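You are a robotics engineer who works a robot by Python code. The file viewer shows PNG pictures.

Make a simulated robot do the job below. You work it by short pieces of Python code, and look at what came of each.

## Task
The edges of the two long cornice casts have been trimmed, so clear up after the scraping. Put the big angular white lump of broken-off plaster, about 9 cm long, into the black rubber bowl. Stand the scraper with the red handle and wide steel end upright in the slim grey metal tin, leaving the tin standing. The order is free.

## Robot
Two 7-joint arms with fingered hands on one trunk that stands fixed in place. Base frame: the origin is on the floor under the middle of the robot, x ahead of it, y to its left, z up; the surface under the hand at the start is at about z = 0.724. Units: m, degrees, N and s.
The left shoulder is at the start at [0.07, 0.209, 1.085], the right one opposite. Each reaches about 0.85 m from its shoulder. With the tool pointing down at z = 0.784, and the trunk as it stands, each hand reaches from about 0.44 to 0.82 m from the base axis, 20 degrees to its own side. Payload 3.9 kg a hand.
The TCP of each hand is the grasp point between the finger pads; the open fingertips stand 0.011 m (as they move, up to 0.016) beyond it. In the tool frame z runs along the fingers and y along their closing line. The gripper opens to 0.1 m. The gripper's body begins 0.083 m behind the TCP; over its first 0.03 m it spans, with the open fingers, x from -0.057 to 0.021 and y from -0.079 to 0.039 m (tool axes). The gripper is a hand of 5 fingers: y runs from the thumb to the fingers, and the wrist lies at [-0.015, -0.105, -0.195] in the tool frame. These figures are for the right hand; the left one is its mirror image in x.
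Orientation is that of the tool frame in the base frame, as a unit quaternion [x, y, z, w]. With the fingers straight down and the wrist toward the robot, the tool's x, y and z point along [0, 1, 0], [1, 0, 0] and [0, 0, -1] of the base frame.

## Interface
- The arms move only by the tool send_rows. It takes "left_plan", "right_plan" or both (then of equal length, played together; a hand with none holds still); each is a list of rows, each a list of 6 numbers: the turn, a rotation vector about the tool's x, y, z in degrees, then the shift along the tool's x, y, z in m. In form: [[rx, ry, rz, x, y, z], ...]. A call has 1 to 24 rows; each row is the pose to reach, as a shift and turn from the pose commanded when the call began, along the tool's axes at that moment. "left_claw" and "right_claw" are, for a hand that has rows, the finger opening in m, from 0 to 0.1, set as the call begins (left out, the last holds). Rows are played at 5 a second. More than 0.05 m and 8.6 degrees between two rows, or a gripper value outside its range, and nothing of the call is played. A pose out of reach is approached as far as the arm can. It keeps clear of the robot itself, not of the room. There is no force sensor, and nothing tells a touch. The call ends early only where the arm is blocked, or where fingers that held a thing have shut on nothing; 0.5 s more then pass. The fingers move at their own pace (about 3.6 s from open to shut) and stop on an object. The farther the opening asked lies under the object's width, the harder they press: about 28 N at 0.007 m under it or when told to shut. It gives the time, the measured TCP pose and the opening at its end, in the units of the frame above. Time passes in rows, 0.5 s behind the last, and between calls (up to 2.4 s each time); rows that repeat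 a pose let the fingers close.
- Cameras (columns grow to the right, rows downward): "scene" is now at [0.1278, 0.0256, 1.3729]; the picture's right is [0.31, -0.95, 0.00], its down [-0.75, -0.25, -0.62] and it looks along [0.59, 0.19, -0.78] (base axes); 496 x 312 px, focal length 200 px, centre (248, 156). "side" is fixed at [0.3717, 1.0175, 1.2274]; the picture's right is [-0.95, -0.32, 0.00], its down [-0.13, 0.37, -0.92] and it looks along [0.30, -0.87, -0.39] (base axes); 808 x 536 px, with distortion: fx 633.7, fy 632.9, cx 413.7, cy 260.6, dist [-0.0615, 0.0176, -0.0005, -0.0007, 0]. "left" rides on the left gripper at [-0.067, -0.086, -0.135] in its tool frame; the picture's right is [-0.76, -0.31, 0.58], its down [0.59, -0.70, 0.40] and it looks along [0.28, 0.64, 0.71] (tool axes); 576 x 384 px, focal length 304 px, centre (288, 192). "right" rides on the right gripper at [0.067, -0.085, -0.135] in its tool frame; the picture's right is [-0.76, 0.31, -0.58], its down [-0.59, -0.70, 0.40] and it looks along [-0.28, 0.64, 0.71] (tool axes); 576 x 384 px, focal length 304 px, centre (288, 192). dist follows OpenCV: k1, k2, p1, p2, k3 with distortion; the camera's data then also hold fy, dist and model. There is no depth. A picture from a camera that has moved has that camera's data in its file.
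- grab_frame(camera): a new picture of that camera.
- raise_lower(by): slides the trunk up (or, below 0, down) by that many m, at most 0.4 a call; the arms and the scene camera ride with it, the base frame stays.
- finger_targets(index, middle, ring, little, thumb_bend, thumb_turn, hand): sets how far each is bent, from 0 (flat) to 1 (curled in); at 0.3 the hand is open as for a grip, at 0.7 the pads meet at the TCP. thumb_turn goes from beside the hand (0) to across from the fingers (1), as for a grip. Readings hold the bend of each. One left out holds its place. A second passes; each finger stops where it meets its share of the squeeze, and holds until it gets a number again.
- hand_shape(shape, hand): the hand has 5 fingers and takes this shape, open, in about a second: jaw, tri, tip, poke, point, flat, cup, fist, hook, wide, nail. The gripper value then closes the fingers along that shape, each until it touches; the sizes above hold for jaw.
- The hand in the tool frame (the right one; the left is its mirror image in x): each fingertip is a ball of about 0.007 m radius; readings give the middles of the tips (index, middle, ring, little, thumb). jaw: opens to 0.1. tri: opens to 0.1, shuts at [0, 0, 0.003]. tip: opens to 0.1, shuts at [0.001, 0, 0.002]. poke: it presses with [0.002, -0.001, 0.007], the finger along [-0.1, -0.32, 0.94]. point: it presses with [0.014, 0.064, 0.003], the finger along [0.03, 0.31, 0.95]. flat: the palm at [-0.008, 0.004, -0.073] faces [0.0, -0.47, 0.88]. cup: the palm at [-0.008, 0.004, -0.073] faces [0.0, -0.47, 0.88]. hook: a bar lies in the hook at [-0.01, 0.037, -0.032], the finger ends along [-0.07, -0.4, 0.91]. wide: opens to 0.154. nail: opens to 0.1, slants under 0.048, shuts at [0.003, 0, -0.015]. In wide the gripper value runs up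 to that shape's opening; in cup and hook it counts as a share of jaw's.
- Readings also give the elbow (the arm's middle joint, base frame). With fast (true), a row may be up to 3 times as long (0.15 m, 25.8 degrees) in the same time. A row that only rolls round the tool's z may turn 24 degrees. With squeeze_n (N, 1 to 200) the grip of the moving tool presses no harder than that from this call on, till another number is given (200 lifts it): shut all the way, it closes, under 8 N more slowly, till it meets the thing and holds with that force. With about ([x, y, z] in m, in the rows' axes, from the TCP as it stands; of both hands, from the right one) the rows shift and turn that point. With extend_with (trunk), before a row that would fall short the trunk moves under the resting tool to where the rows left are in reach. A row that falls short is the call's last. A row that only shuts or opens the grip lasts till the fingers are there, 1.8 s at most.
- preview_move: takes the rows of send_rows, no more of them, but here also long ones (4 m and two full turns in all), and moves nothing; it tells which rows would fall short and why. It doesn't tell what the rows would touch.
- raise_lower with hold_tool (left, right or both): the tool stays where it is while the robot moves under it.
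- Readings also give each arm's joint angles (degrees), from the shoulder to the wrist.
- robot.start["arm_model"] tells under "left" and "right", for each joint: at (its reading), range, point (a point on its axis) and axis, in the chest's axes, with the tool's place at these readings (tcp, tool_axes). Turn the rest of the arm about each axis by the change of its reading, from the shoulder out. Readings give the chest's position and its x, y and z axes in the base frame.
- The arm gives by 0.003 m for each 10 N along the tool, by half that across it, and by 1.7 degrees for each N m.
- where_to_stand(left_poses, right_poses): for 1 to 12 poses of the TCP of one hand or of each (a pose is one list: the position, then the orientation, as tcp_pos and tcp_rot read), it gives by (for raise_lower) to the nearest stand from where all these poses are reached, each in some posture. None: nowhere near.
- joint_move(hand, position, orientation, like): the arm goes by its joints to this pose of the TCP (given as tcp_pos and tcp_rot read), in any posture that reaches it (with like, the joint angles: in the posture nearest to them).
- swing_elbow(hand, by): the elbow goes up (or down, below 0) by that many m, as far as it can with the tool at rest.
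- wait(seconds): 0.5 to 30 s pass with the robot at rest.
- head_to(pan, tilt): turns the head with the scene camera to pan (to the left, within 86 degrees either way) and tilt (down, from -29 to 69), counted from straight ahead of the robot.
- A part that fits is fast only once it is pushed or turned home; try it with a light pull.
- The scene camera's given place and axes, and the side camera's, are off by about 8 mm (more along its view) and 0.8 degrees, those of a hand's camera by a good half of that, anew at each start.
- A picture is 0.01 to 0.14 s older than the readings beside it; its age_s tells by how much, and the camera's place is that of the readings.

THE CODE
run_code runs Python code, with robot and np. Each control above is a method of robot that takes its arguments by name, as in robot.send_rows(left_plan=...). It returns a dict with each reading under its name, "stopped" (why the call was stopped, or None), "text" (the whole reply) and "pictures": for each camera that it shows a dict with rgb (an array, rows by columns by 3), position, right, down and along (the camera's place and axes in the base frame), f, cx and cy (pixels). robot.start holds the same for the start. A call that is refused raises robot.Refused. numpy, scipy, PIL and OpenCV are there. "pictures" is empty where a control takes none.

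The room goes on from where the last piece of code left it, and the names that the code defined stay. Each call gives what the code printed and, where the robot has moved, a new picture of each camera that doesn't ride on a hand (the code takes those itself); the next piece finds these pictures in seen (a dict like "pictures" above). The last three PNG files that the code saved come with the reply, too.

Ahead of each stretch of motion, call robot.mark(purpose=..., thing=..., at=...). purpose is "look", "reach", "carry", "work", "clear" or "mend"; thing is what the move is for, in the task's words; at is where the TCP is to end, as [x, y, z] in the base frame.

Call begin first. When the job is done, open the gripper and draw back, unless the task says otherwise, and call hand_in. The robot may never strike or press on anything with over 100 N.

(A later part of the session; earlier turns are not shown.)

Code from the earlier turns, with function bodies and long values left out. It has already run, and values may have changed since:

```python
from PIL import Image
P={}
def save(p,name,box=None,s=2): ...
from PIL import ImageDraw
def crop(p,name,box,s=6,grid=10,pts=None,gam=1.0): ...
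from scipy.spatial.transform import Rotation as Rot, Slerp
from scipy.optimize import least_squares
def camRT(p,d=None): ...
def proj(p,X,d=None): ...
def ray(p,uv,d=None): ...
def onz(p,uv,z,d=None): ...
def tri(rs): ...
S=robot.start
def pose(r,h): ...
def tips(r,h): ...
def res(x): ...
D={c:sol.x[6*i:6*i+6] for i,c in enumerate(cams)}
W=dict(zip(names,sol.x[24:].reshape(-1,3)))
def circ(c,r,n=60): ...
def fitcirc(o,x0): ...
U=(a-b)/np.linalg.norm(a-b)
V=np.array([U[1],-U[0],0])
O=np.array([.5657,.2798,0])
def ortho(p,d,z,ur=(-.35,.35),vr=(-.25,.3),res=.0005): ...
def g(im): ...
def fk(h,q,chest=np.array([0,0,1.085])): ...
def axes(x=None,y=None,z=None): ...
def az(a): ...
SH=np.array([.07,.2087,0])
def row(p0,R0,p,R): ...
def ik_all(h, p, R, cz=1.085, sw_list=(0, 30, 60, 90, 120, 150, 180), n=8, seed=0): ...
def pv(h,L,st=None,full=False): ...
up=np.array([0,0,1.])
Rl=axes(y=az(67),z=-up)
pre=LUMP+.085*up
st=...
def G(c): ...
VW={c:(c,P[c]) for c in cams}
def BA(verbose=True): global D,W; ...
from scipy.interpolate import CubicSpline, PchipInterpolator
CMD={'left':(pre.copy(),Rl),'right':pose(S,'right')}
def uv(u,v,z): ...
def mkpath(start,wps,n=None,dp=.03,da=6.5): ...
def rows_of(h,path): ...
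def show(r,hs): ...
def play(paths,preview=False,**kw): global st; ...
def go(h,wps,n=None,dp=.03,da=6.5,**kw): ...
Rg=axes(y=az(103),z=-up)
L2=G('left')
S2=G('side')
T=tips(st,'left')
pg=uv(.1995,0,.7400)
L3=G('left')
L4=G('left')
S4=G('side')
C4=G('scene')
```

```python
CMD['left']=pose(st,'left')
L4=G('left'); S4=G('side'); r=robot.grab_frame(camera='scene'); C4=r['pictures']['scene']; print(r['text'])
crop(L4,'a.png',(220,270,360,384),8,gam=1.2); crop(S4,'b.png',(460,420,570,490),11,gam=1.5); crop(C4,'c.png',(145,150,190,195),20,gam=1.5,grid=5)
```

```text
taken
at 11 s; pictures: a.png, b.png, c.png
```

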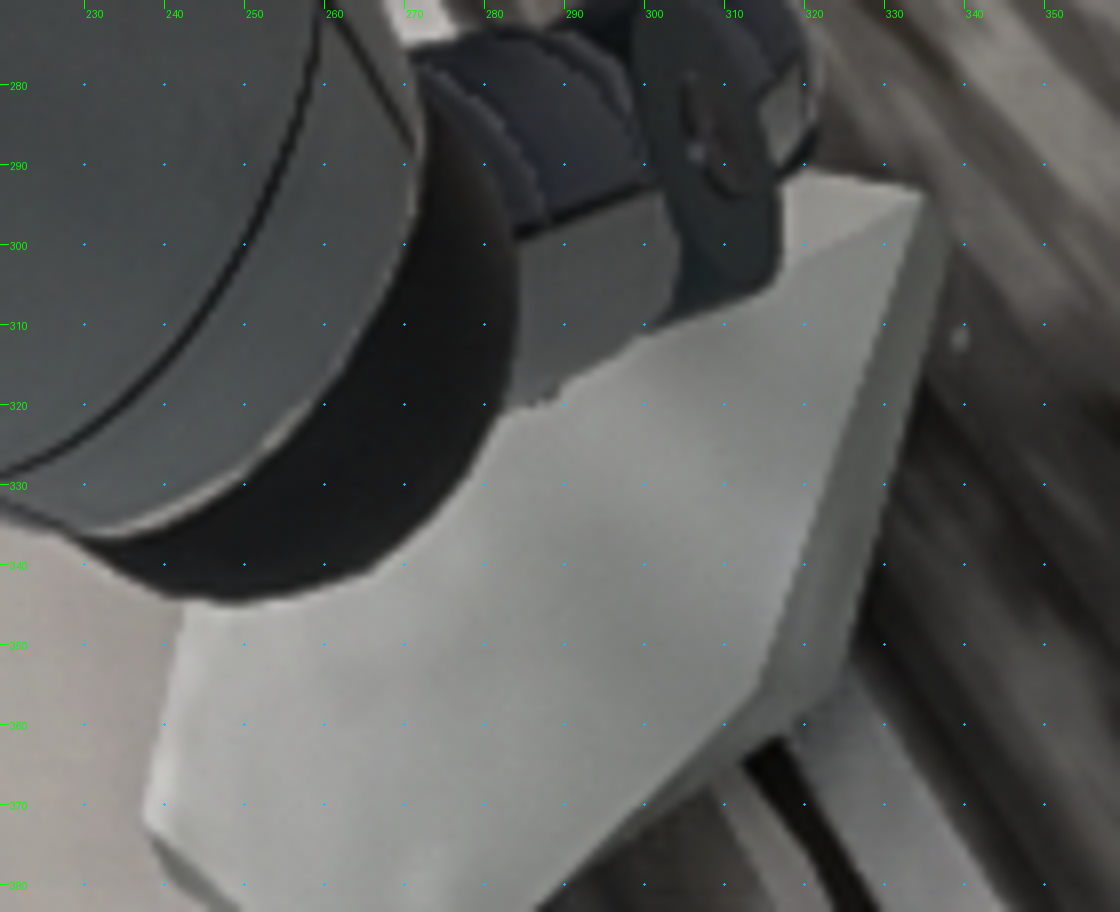

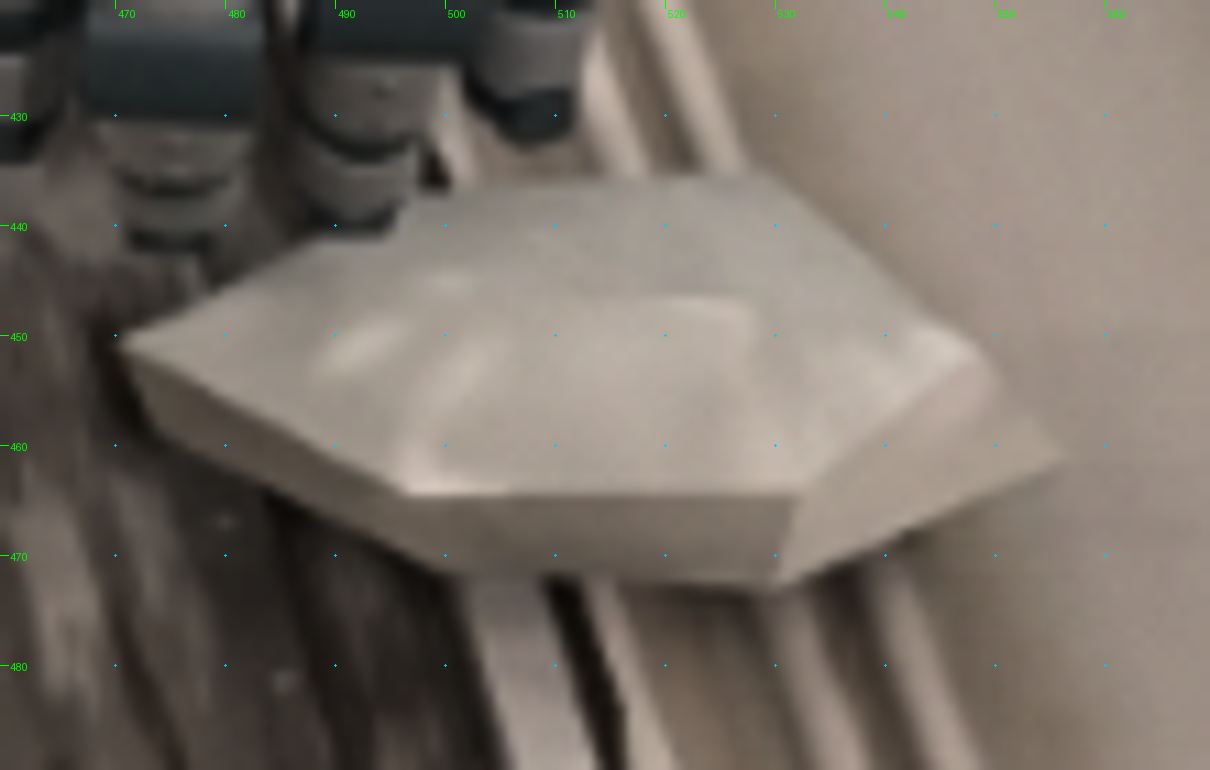

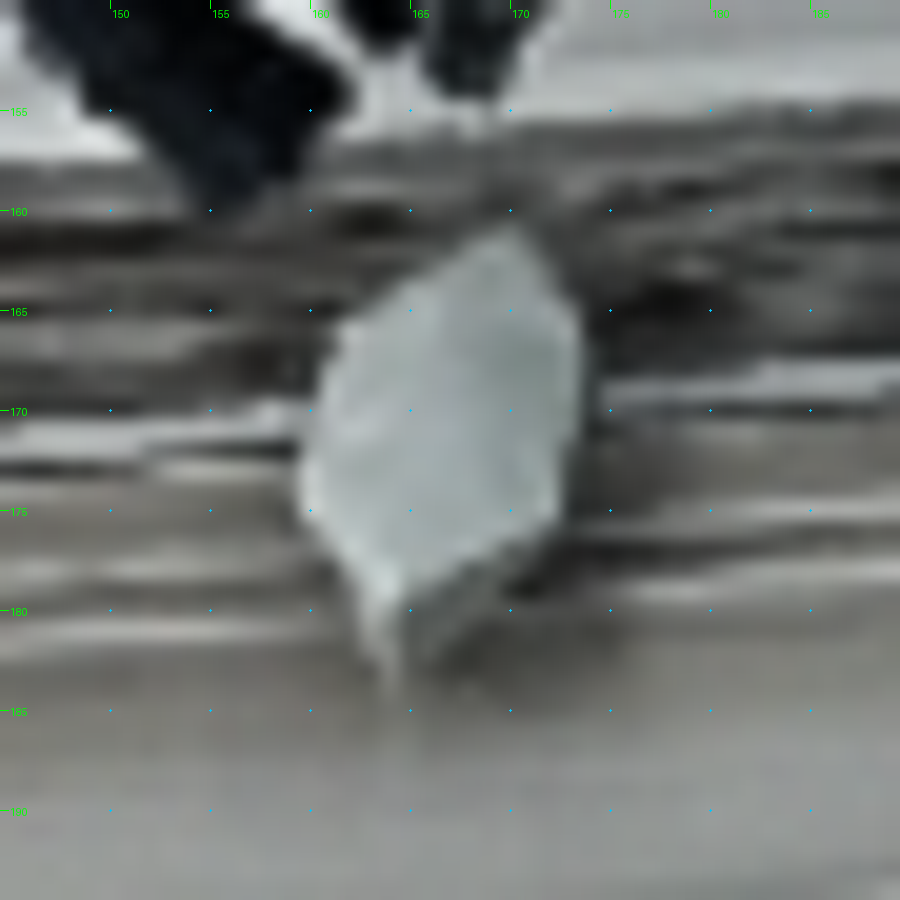

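```python
o2=[('side',S4,dict(E=(470.3,451),D=(496,464.3),C=(532,464.3),A=(548.5,451.3),Ab=(556.5,461),B=(529,435))),
    ('left',L4,dict(E=(335,293.3),F=(313.5,356.5),A=(237.3,372),Fb=(324.5,356))),
    ('scene',C4,dict(E=(170,160.7),C=(159.3,174.7),A=(163.7,180),B=(172.5,175.3),Ab=(164,184)))]
ks=['A','B','C','D','E','F','Fb','Ab']; M={k:W[k].copy() for k in ks}; c0=np.mean([M[k] for k in ks],0)
def f(x):
    R=Rot.from_rotvec(x[:3]); return np.concatenate([proj(p,R.apply(M[k]-c0)+x[3:],D[c])[0]-q for c,p,o in o2 for k,q in o.items()])
s=least_squares(f,np.r_[0,0,.7,c0-.03*V],loss='soft_l1'); print(s.x,np.round(s.fun,1))
M2={k:Rot.from_rotvec(s.x[:3]).apply(M[k]-c0)+s.x[3:] for k in ks}
def UV(X): X=np.atleast_2d(X); return np.c_[(X-O)@U,(X-O)@V,X[:,2]]
for k in ks: print(k,M2[k],UV(M2[k]))
for q in [(500,471.7),(530,472.7),(474,458.7)]:
    print(q,[UV(onz(S4,q,z,D['side']))[0] for z in (.742,.746,.75)])
rows=[]
for v in ['side','L1','left','right']:
    c,p=VW[v]; ur=(-.2,-.13) if v=='right' else ((.16,.21) if v=='L1' else (.05,.10))
    im=ortho(p,D[c],.742,ur=ur,vr=(-.15,0),res=.0002)[:, :230]; rows.append(im)
im=Image.fromarray(np.hstack(rows)); d=ImageDraw.Draw(im)
for v in np.arange(-.14,0,.01): y=(0-v)/.0002; d.line([0,y,15,y],fill=(255,0,0)); d.text((16,y-5),'%.2f'%v,fill=(255,0,0))
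im.save('a.png')
```

```text
[ 0.2031 -0.1821  0.7777  0.4407  0.4339  0.7511] [ 0.1 -0.2  0.5  0.5 -0.2 -0.5 -0.7 -0.3 -0.8  0.4 -0.2  0.5 -0.1  0.4  0.4 -1.1 -0.2  0.1 -1.4  0.6  0.5 -0.  -0.1 -0.2  0.4 -0.3 -0.   0.1  0.3  0.2]
A [0.4055 0.4255 0.7541] [[ 0.1973 -0.0892  0.7541]]
B [0.4302 0.4061 0.755 ] [[ 0.1697 -0.0742  0.755 ]]
C [0.4189 0.454  0.7554] [[ 0.2181 -0.0655  0.7554]]
D [0.4551 0.4683 0.7556] [[ 0.2169 -0.0266  0.7556]]
E [0.4885 0.451  0.7522] [[ 0.1877 -0.0028  0.7522]]
F [0.4658 0.4218 0.7534] [[ 0.17   -0.0352  0.7534]]
Fb [0.4658 0.4213 0.7428] [[ 0.1695 -0.0355  0.7428]]
Ab [0.3955 0.4235 0.7404] [[ 0.1994 -0.0991  0.7404]]
(500, 471.7) [array([ 0.2128, -0.0322,  0.742 ]), array([ 0.2172, -0.031 ,  0.746 ]), array([ 0.2217, -0.0299,  0.75  ])]
(530, 472.7) [array([ 0.217 , -0.0649,  0.742 ]), array([ 0.2215, -0.0635,  0.746 ]), array([ 0.2259, -0.062 ,  0.75  ])]
(474, 458.7) [array([ 0.1893, -0.0071,  0.742 ]), array([ 0.194 , -0.0062,  0.746 ]), array([ 0.1986, -0.0052,  0.75  ])]
at 11 s; pictures: a.png
```

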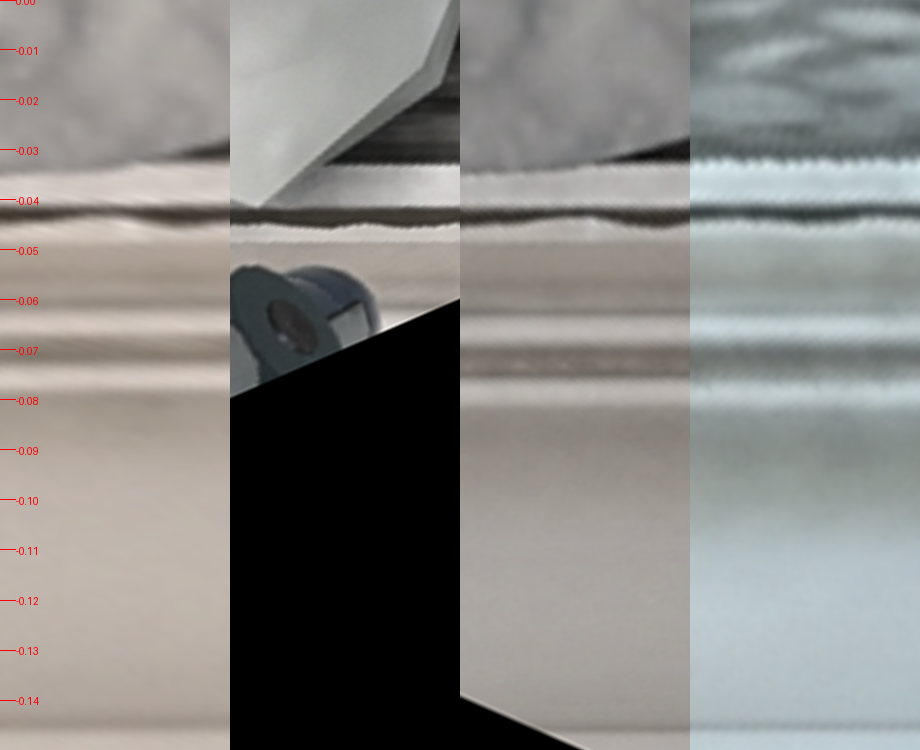

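```python
def play(paths,preview=False,**kw):
    global st
    a={h+'_plan':rows_of(h,p) for h,p in paths.items()}
    r=robot.preview_move(**a); ok='every row is in reach' in r['text']
    if preview or not ok:
        print([len(p) for p in paths.values()],r['text'].split('\n')[0])
        if not preview: raise RuntimeError('not played')
        return ok
    st=robot.send_rows(**a,**kw)
    for h,p in paths.items(): CMD[h]=p[-1]
    show(st,paths)
    if st['stopped']:
        for h in paths: CMD[h]=pose(st,h)
        raise RuntimeError(st['stopped'])
    return st
Rg=axes(y=az(112.5),z=-up); pg=uv(.194,-.0465,.7525)
robot.mark(purpose='mend',thing='big angular white lump of plaster',at=list(map(float,pg)))
st=robot.hand_shape(shape='tri',hand='left'); show(st,['left'])
go('left',[(pg+.028*up,Rg),(pg,Rg)],n=9,left_claw=.068)
L5=G('left'); S5=G('side'); save(L5,'a.png'); crop(S5,'b.png',(450,400,590,510),7,grid=20)
print(UV(tips(st,'left')))
```

```text
t 11.9 stopped None chest [-0.0003, 0.0004, 1.0857]
left [0.4932 0.4642 0.7968] err [ 0.      0.0001 -0.0002] 0.0 w 0.0981 [0.33, 0.33, 0.92, 0.93, 0.3, 1.0] q [130.5, 53.1, 19.1, 96.8, 54.2, 92.0, -72.8] elb [0.2248, 0.4332, 1.1805]
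  tips [[-0.0089, 0.0512, 0.0019], [0.0094, 0.0529, 0.0046], [0.0235, -0.017, -0.037], [0.0339, -0.0156, -0.0438], [-0.0001, -0.0559, 0.0041]]
t 14.1 stopped None chest [-0.0001, 0.0005, 1.0857]
left [0.4448 0.4401 0.752 ] err [-0.0012  0.0007 -0.0005] 0.12 w 0.0696 [0.43, 0.43, 0.94, 0.95, 0.42, 0.99] q [125.3, 54.0, 19.9, 101.5, 55.0, 95.3, -57.5] elb [0.2301, 0.4353, 1.1667]
  tips [[-0.0095, 0.0408, 0.0044], [0.0085, 0.041, 0.0034], [0.0233, -0.0172, -0.0409], [0.033, -0.0158, -0.0482], [0.0001, -0.0419, 0.0031]]
  > left joints allow a turn about the tool's z of: [350.0, -240.0]
[[ 0.2358 -0.0371  0.7476]
 [ 0.2363 -0.0551  0.7486]
 [ 0.1783 -0.0708  0.7929]
 [ 0.1798 -0.0804  0.8003]
 [ 0.1532 -0.0481  0.7489]]
at 14 s; pictures: scene, side, a.png, b.png
```

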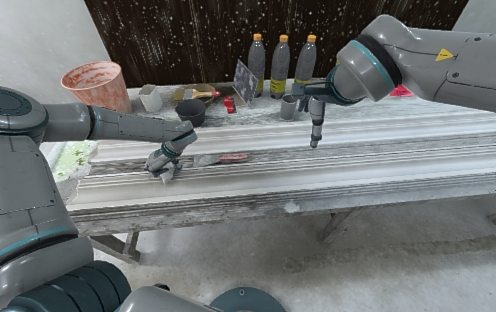

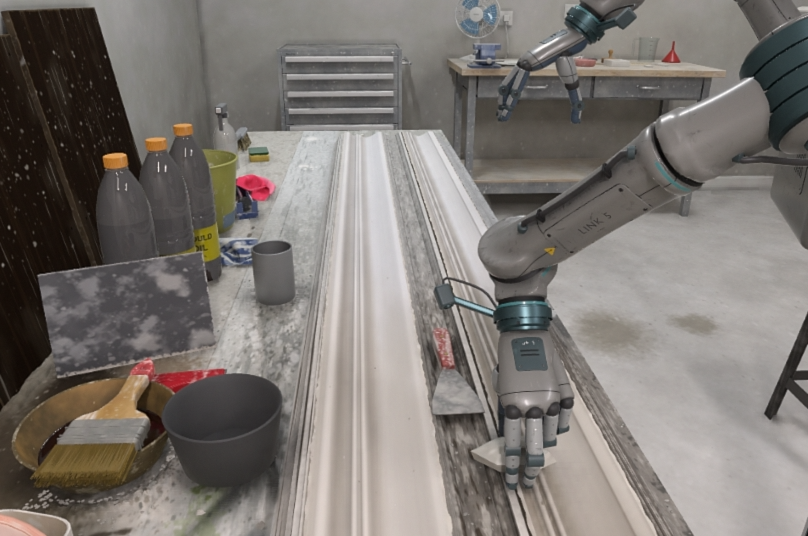

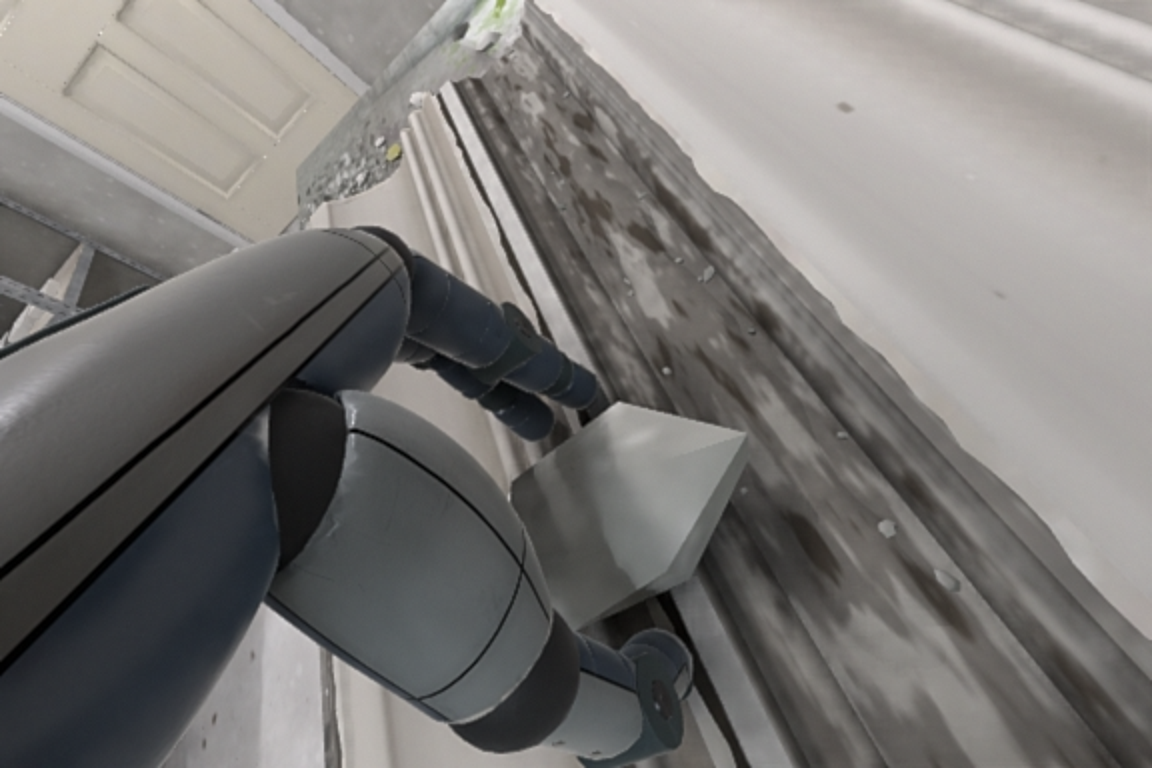

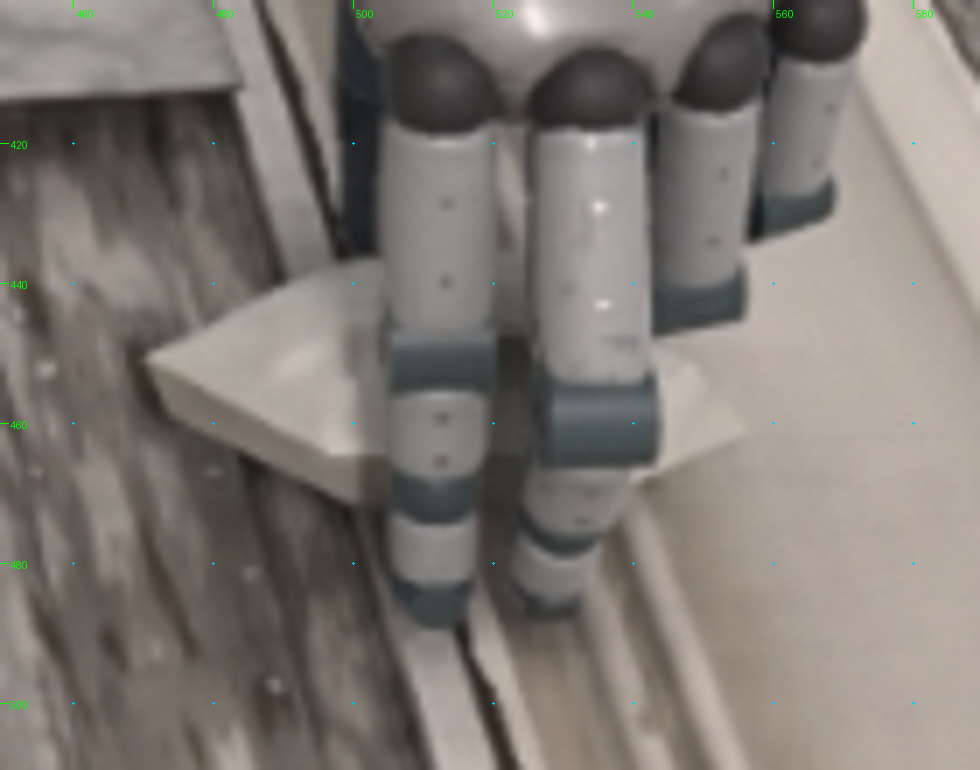

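```python
pg2=pg-.0015*V
play({'left':[(pg2,Rg)]},left_claw=0,squeeze_n=12)
L6=G('left'); S6=G('side'); crop(L6,'a.png',(200,150,420,384),4,grid=20); crop(S6,'b.png',(450,400,590,510),7,grid=20)
print(UV(tips(st,'left')))
```

```text
t 14.8 stopped None chest [-0.0003, 0.0004, 1.0857]
left [0.4434 0.4408 0.7524] err [-0.0012  0.002  -0.0001] 0.12 w 0.0581 [0.48, 0.49, 0.94, 0.95, 0.45, 0.99] q [125.4, 54.2, 19.8, 101.7, 54.9, 95.4, -57.4] elb [0.2309, 0.4343, 1.1695]
  tips [[-0.0088, 0.0339, 0.0045], [0.0089, 0.0331, 0.0043], [0.0233, -0.0172, -0.0409], [0.033, -0.0158, -0.0482], [-0.0003, -0.0373, 0.0029]]
  > left joints allow a turn about the tool's z of: [350.0, -240.0]
[[ 0.2301 -0.0389  0.7478]
 [ 0.2296 -0.0567  0.748 ]
 [ 0.1796 -0.0718  0.7933]
 [ 0.1812 -0.0815  0.8006]
 [ 0.159  -0.0486  0.7496]]
at 15 s; pictures: scene, side, a.png, b.png
```

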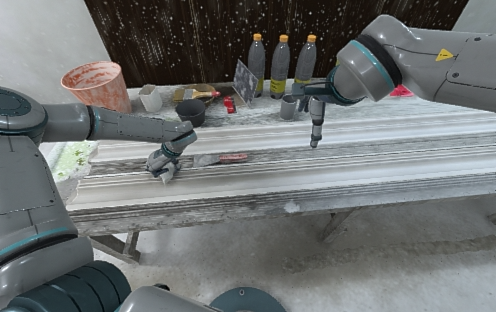

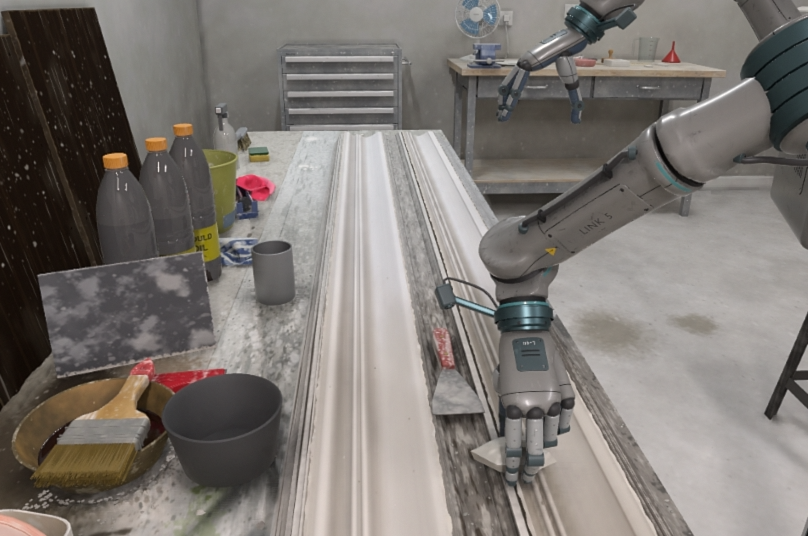

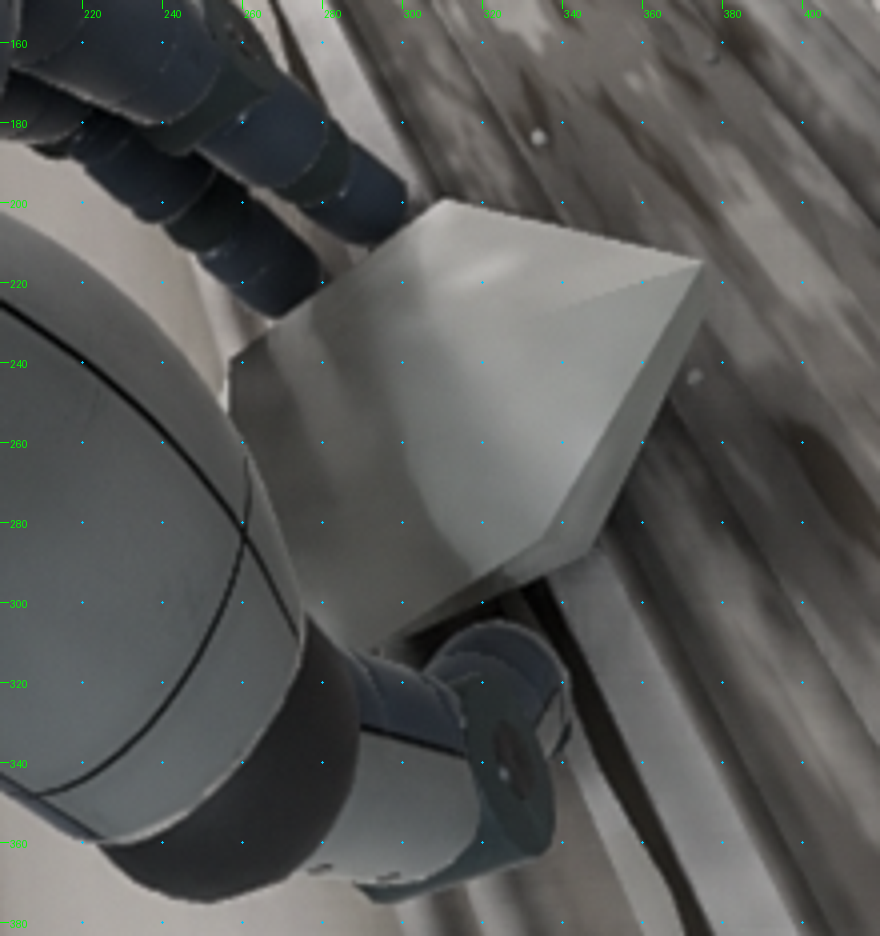

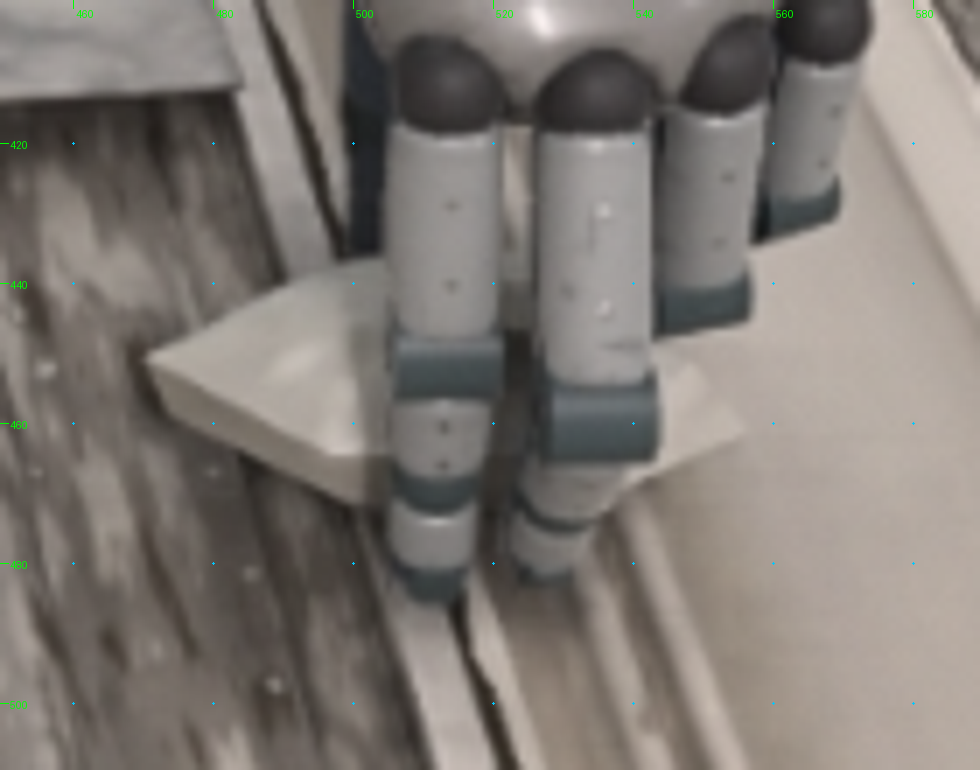

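```python
st=robot.wait(seconds=.8); show(st,['left'])
L6=G('left'); S6=G('side'); crop(L6,'a.png',(200,150,420,384),4,grid=20); crop(S6,'b.png',(450,400,590,510),7,grid=20)
print(UV(tips(st,'left')))
```

```text
t 15.9 stopped None chest [-0.0003, 0.0004, 1.0857]
left [0.4435 0.4408 0.7524] err [-0.0011  0.002  -0.0001] 0.12 w 0.0404 [0.55, 0.55, 0.96, 0.98, 0.53, 1.0] q [125.4, 54.2, 19.8, 101.7, 54.9, 95.4, -57.4] elb [0.2303, 0.4351, 1.1646]
  tips [[-0.0093, 0.0247, 0.004], [0.0092, 0.0256, 0.0042], [0.0231, -0.0182, -0.0448], [0.0327, -0.017, -0.0531], [-0.0002, -0.0305, 0.0028]]
[[ 0.2208 -0.0385  0.7483]
 [ 0.222  -0.057   0.7482]
 [ 0.1786 -0.0716  0.7972]
 [ 0.1799 -0.0811  0.8055]
 [ 0.1658 -0.0485  0.7497]]
at 16 s; pictures: scene, side, a.png, b.png
```

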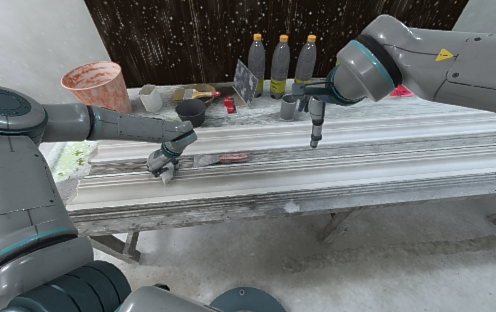

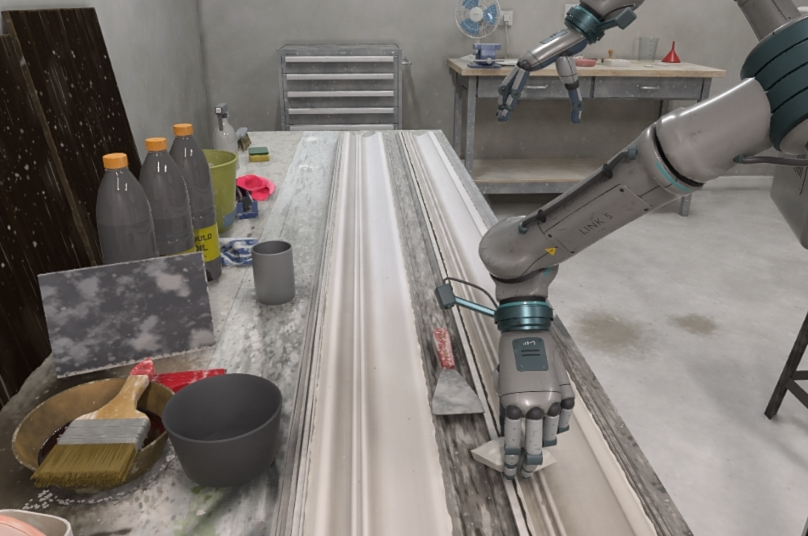

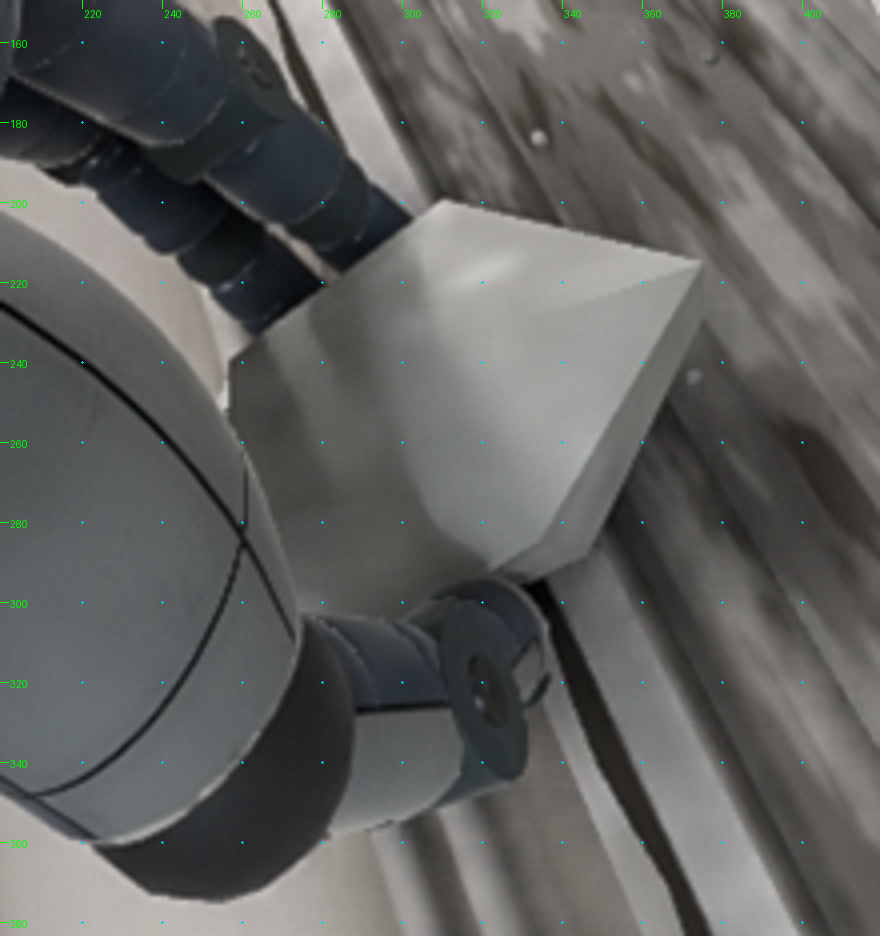

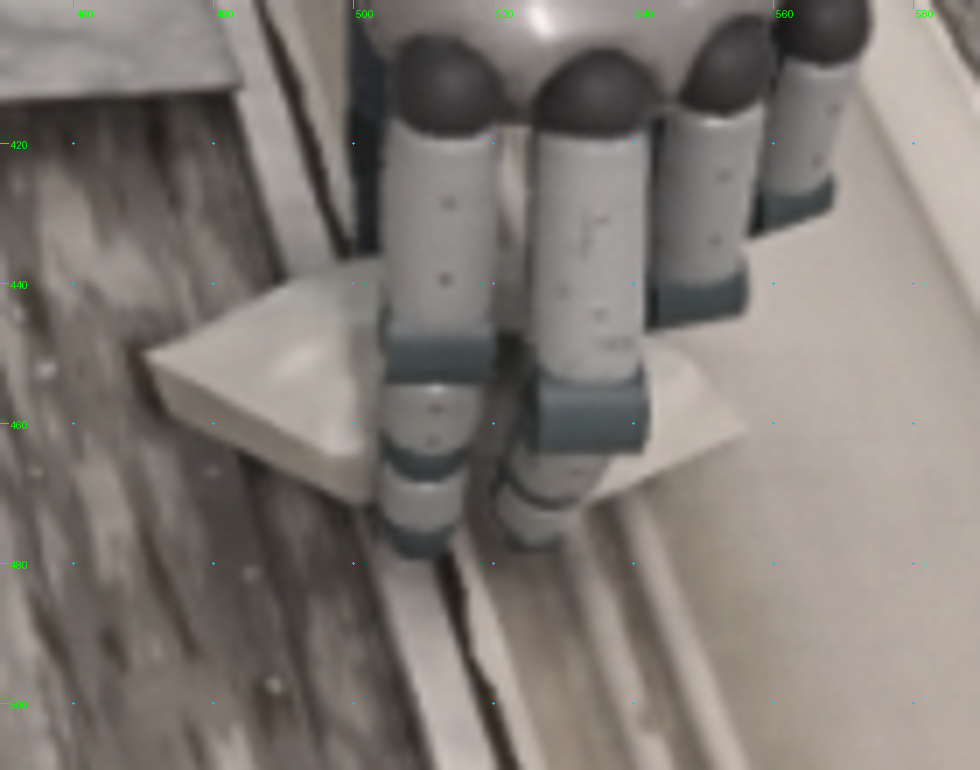

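```python
bowlr=fitcirc(dict(side=[(161.5,417),(281.7,398),(235,373),(208,442.5),(180,390),(260,430),(270,381),(175,436)],left=[(302,105.7),(320.5,126),(284,170.7),(259,148),(275,120),(308,156)],scene=[(175.5,109),(204.7,106),(191,98.3),(189,116.3)]),[.75,.5,.78,.07]); print(bowlr)
BOWL=bowlr[0][:3]
print('base r',[np.linalg.norm(onz(P[c],q,.702,D[c])[:2]-BOWL[:2]) for c,q in [('side',(222,487)),('side',(250,480)),('left',(334.5,150)),('left',(305,183))]])
p,R=pose(st,'left'); LT=R.inv().apply(np.array([M2[k] for k in ks]+[uv(.2128,-.0322,.742),uv(.217,-.065,.742),uv(.189,-.007,.742),uv(.175,-.074,.741)])-p); print(LT)
def chain(L,n=5):
    L=np.array(L); return np.vstack([np.linspace(L[i],L[i+1],n) for i in range(len(L)-1)])
HM=np.vstack([chain([(0,-.037,.003,.0075),(0,-.047,-.016,.009),(-.003,-.047,-.048,.012),(-.005,-.044,-.07,.017),(-.005,-.04,-.095,.017)]),
 chain([(-.009,.032,.004,.007),(-.009,.039,-.012,.008),(-.01,.045,-.034,.009),(-.012,.03,-.078,.01)]),
 chain([(.009,.032,.004,.007),(.009,.041,-.012,.008),(.01,.051,-.033,.009),(.01,.03,-.078,.01)]),
 chain([(.028,.02,-.035,.009),(.043,.012,-.045,.008),(.047,.02,-.078,.01)]),np.c_[LT,np.zeros(len(LT))]])
def bowlclear(p,R):
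    X=p+R.apply(HM[:,:3]); r=np.linalg.norm(X[:,:2]-BOWL[:2],axis=1); Q=np.c_[r,X[:,2]]
    a=np.array([.047,.706]); b=np.array([bowlr[0][3]-.0035,BOWL[2]]); t=np.clip((Q-a)@(b-a)/((b-a)@(b-a)),0,1); N=a+t[:,None]*(b-a)
    d=np.linalg.norm(Q-N,axis=1)*np.where((Q[:,0]>N[:,0])&(t<1),-1,1)
    return np.minimum(d,X[:,2]-.702)-HM[:,3]
WL=np.array([.015,-.1052,-.1949])
from scipy.optimize import minimize
for cz in (.93,.97,1.0):
  for mg in (.005,.008):
    un=lambda x:(x[:3]/10,axes(y=az(23),z=-up)*Rot.from_rotvec(x[3:]))
    s=minimize(lambda x:x[2],np.r_[BOWL*10,-.3,0,0],method='SLSQP',constraints=[dict(type='ineq',fun=lambda x:10*(bowlclear(*un(x))-mg)),dict(type='ineq',fun=lambda x:10*(.621-np.linalg.norm(un(x)[0]+un(x)[1].apply(WL)-SH-cz*up)))])
    print(cz,mg,s.x[:3]/10,np.degrees(s.x[3:]))
```

```text
(array([0.7709, 0.5083, 0.7849, 0.0674]), np.float64(0.0020851847623711006))
base r [np.float64(0.043805713599176226), np.float64(0.04395803896793423), np.float64(0.04977842644838212), np.float64(0.049810995806197376)]
[[ 0.041   0.0004 -0.0017]
 [ 0.0255 -0.027  -0.0025]
 [ 0.0177  0.0216 -0.003 ]
 [-0.0212  0.0209 -0.0033]
 [-0.0455 -0.0078  0.0002]
 [-0.0134 -0.0261 -0.001 ]
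 [-0.0132 -0.0265  0.0097]
 [ 0.0509  0.0024  0.012 ]
 [-0.0157  0.0168  0.0104]
 [ 0.0171  0.0205  0.0104]
 [-0.0413 -0.0066  0.0104]
 [ 0.0255 -0.0217  0.0115]]
0.93 0.005 [0.7827 0.5095 0.7528] [-14.6385  -3.9359 -10.643 ]
0.93 0.008 [0.7825 0.5094 0.7633] [-14.7052  -1.3412  -7.068 ]
0.97 0.005 [0.7838 0.5089 0.7534] [-15.5703  -7.0385 -14.178 ]
0.97 0.008 [0.7824 0.51   0.7636] [-15.2376  -3.183   -9.7807]
1.0 0.005 [0.7845 0.5091 0.7545] [-17.0428 -10.698  -18.5123]
1.0 0.008 [0.7833 0.5104 0.7642] [-16.8166  -3.682  -10.2127]
at 16 s; pictures: none, as the robot has not moved
```

```python
Rb=axes(y=az(23),z=-up)*Rot.from_rotvec(np.radians([-15.5,-4,-10])); pb=np.array([.783,.5095,.752])
robot.mark(purpose='carry',thing='big angular white lump of plaster',at=list(map(float,pb)))
Rmid=Slerp([0,1],Rot.concatenate([Rg,Rb]))
pa=pb+.148*up-.006*az(23)
go('left',[(pg2+.03*up,Rg),(np.array([.51,.455,.835]),Rmid(.22)),(pa,Rb)],n=21)
L7=G('left'); S7=G('side'); st7=st; save(L7,'a.png'); crop(S7,'b.png',(140,180,400,500),3,grid=20)
```

```text
t 20.6 stopped None chest [-0.0001, 0.0005, 1.0857]
left [0.777  0.5078 0.9008] err [-0.0005  0.0006  0.0008] 0.27 w 0.0401 [0.56, 0.55, 1.0, 1.0, 0.55, 1.0] q [101.5, 38.7, 47.9, 36.3, 85.2, 35.7, -144.5] elb [0.3062, 0.3751, 1.1113]
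  tips [[-0.0093, 0.0247, 0.004], [0.0083, 0.0253, 0.004], [0.0229, -0.0194, -0.0548], [0.0327, -0.0169, -0.0632], [-0.0006, -0.0326, 0.0029]]
  > left joints allow a turn about the tool's z of: [10.0, -20.0]
at 21 s; pictures: scene, side, a.png, b.png
```

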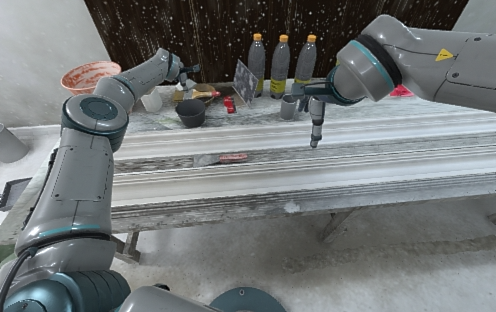

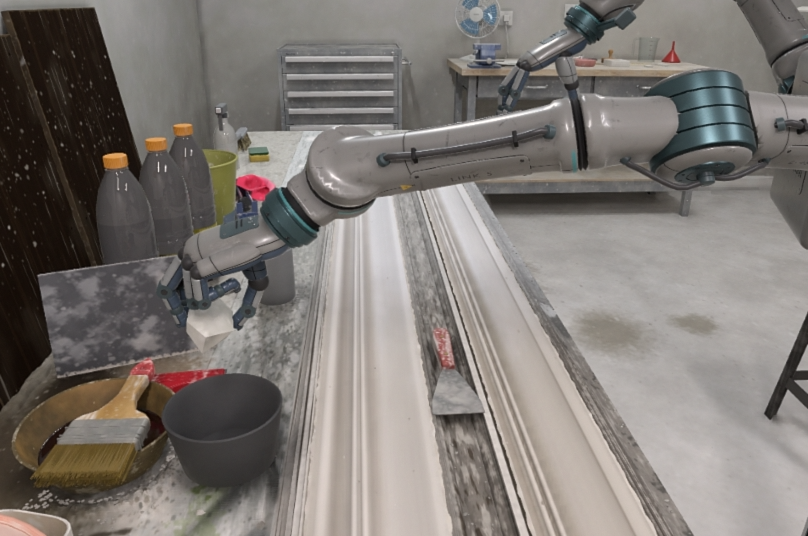

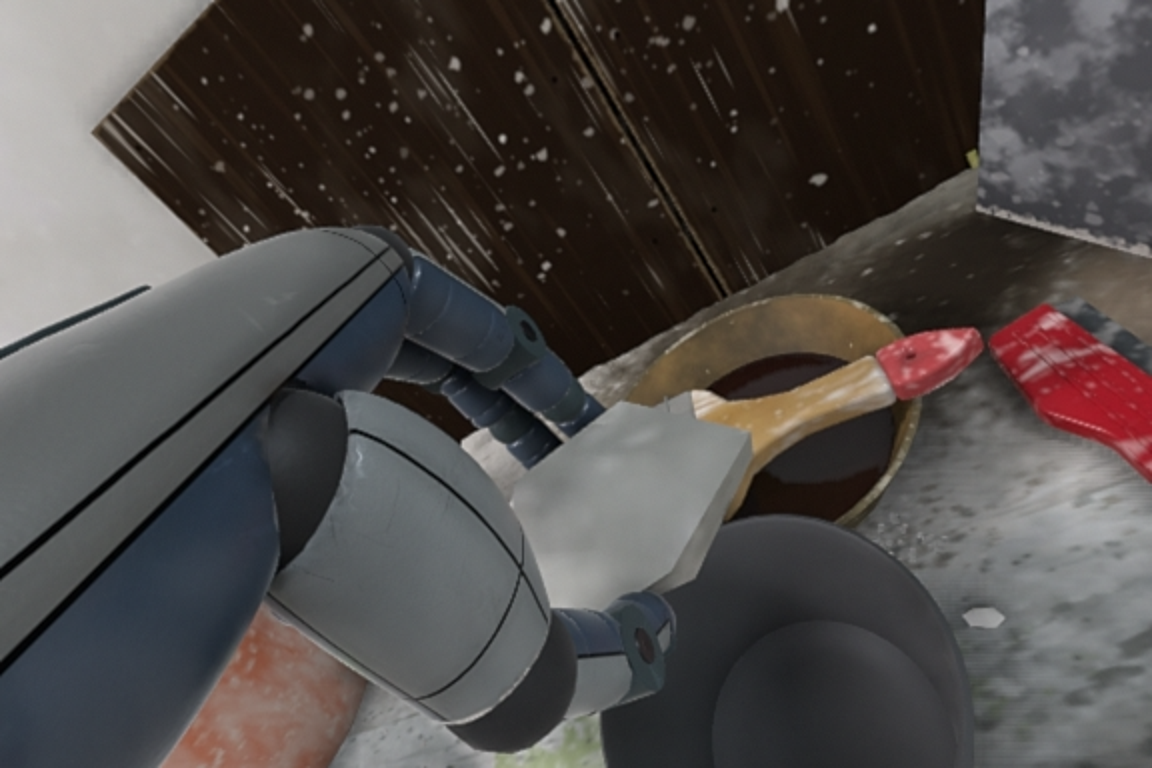

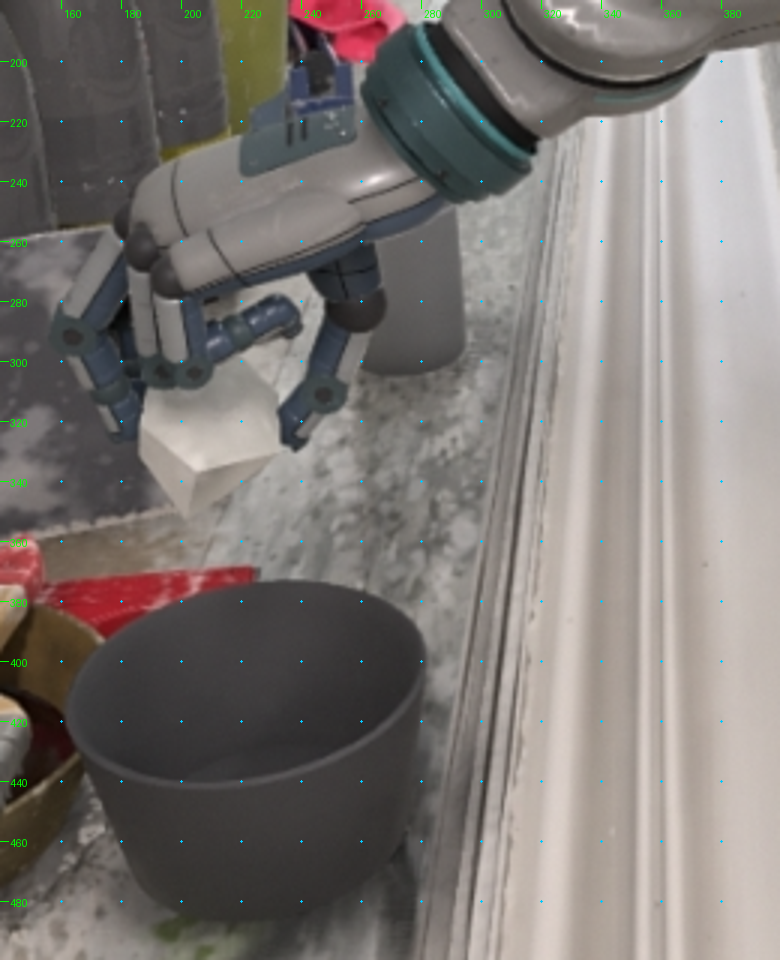

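```python
p,R=pose(st,'left')
crop(L7,'a.png',(280,230,510,384),5,grid=10,gam=.6,pts=proj(L7,np.r_[circ(BOWL,bowlr[0][3],48),circ([BOWL[0],BOWL[1],.706],.046,36)],D['left']))
crop(S7,'b.png',(140,220,300,370),7,grid=20,pts=proj(S7,p+R.apply(HM[:,:3]),D['side']))
crop(L7,'c.png',(460,80,576,250),6,pts=proj(L7,np.array([W['pbf']]),D['left']))
print(proj(S7,tips(st,'left'),D['side']))
```

```text
[[183.1018 311.6578]
 [181.2562 320.3003]
 [232.2605 285.5702]
 [230.9667 282.9334]
 [236.3159 321.2018]]
at 21 s; pictures: a.png, b.png, c.png
```

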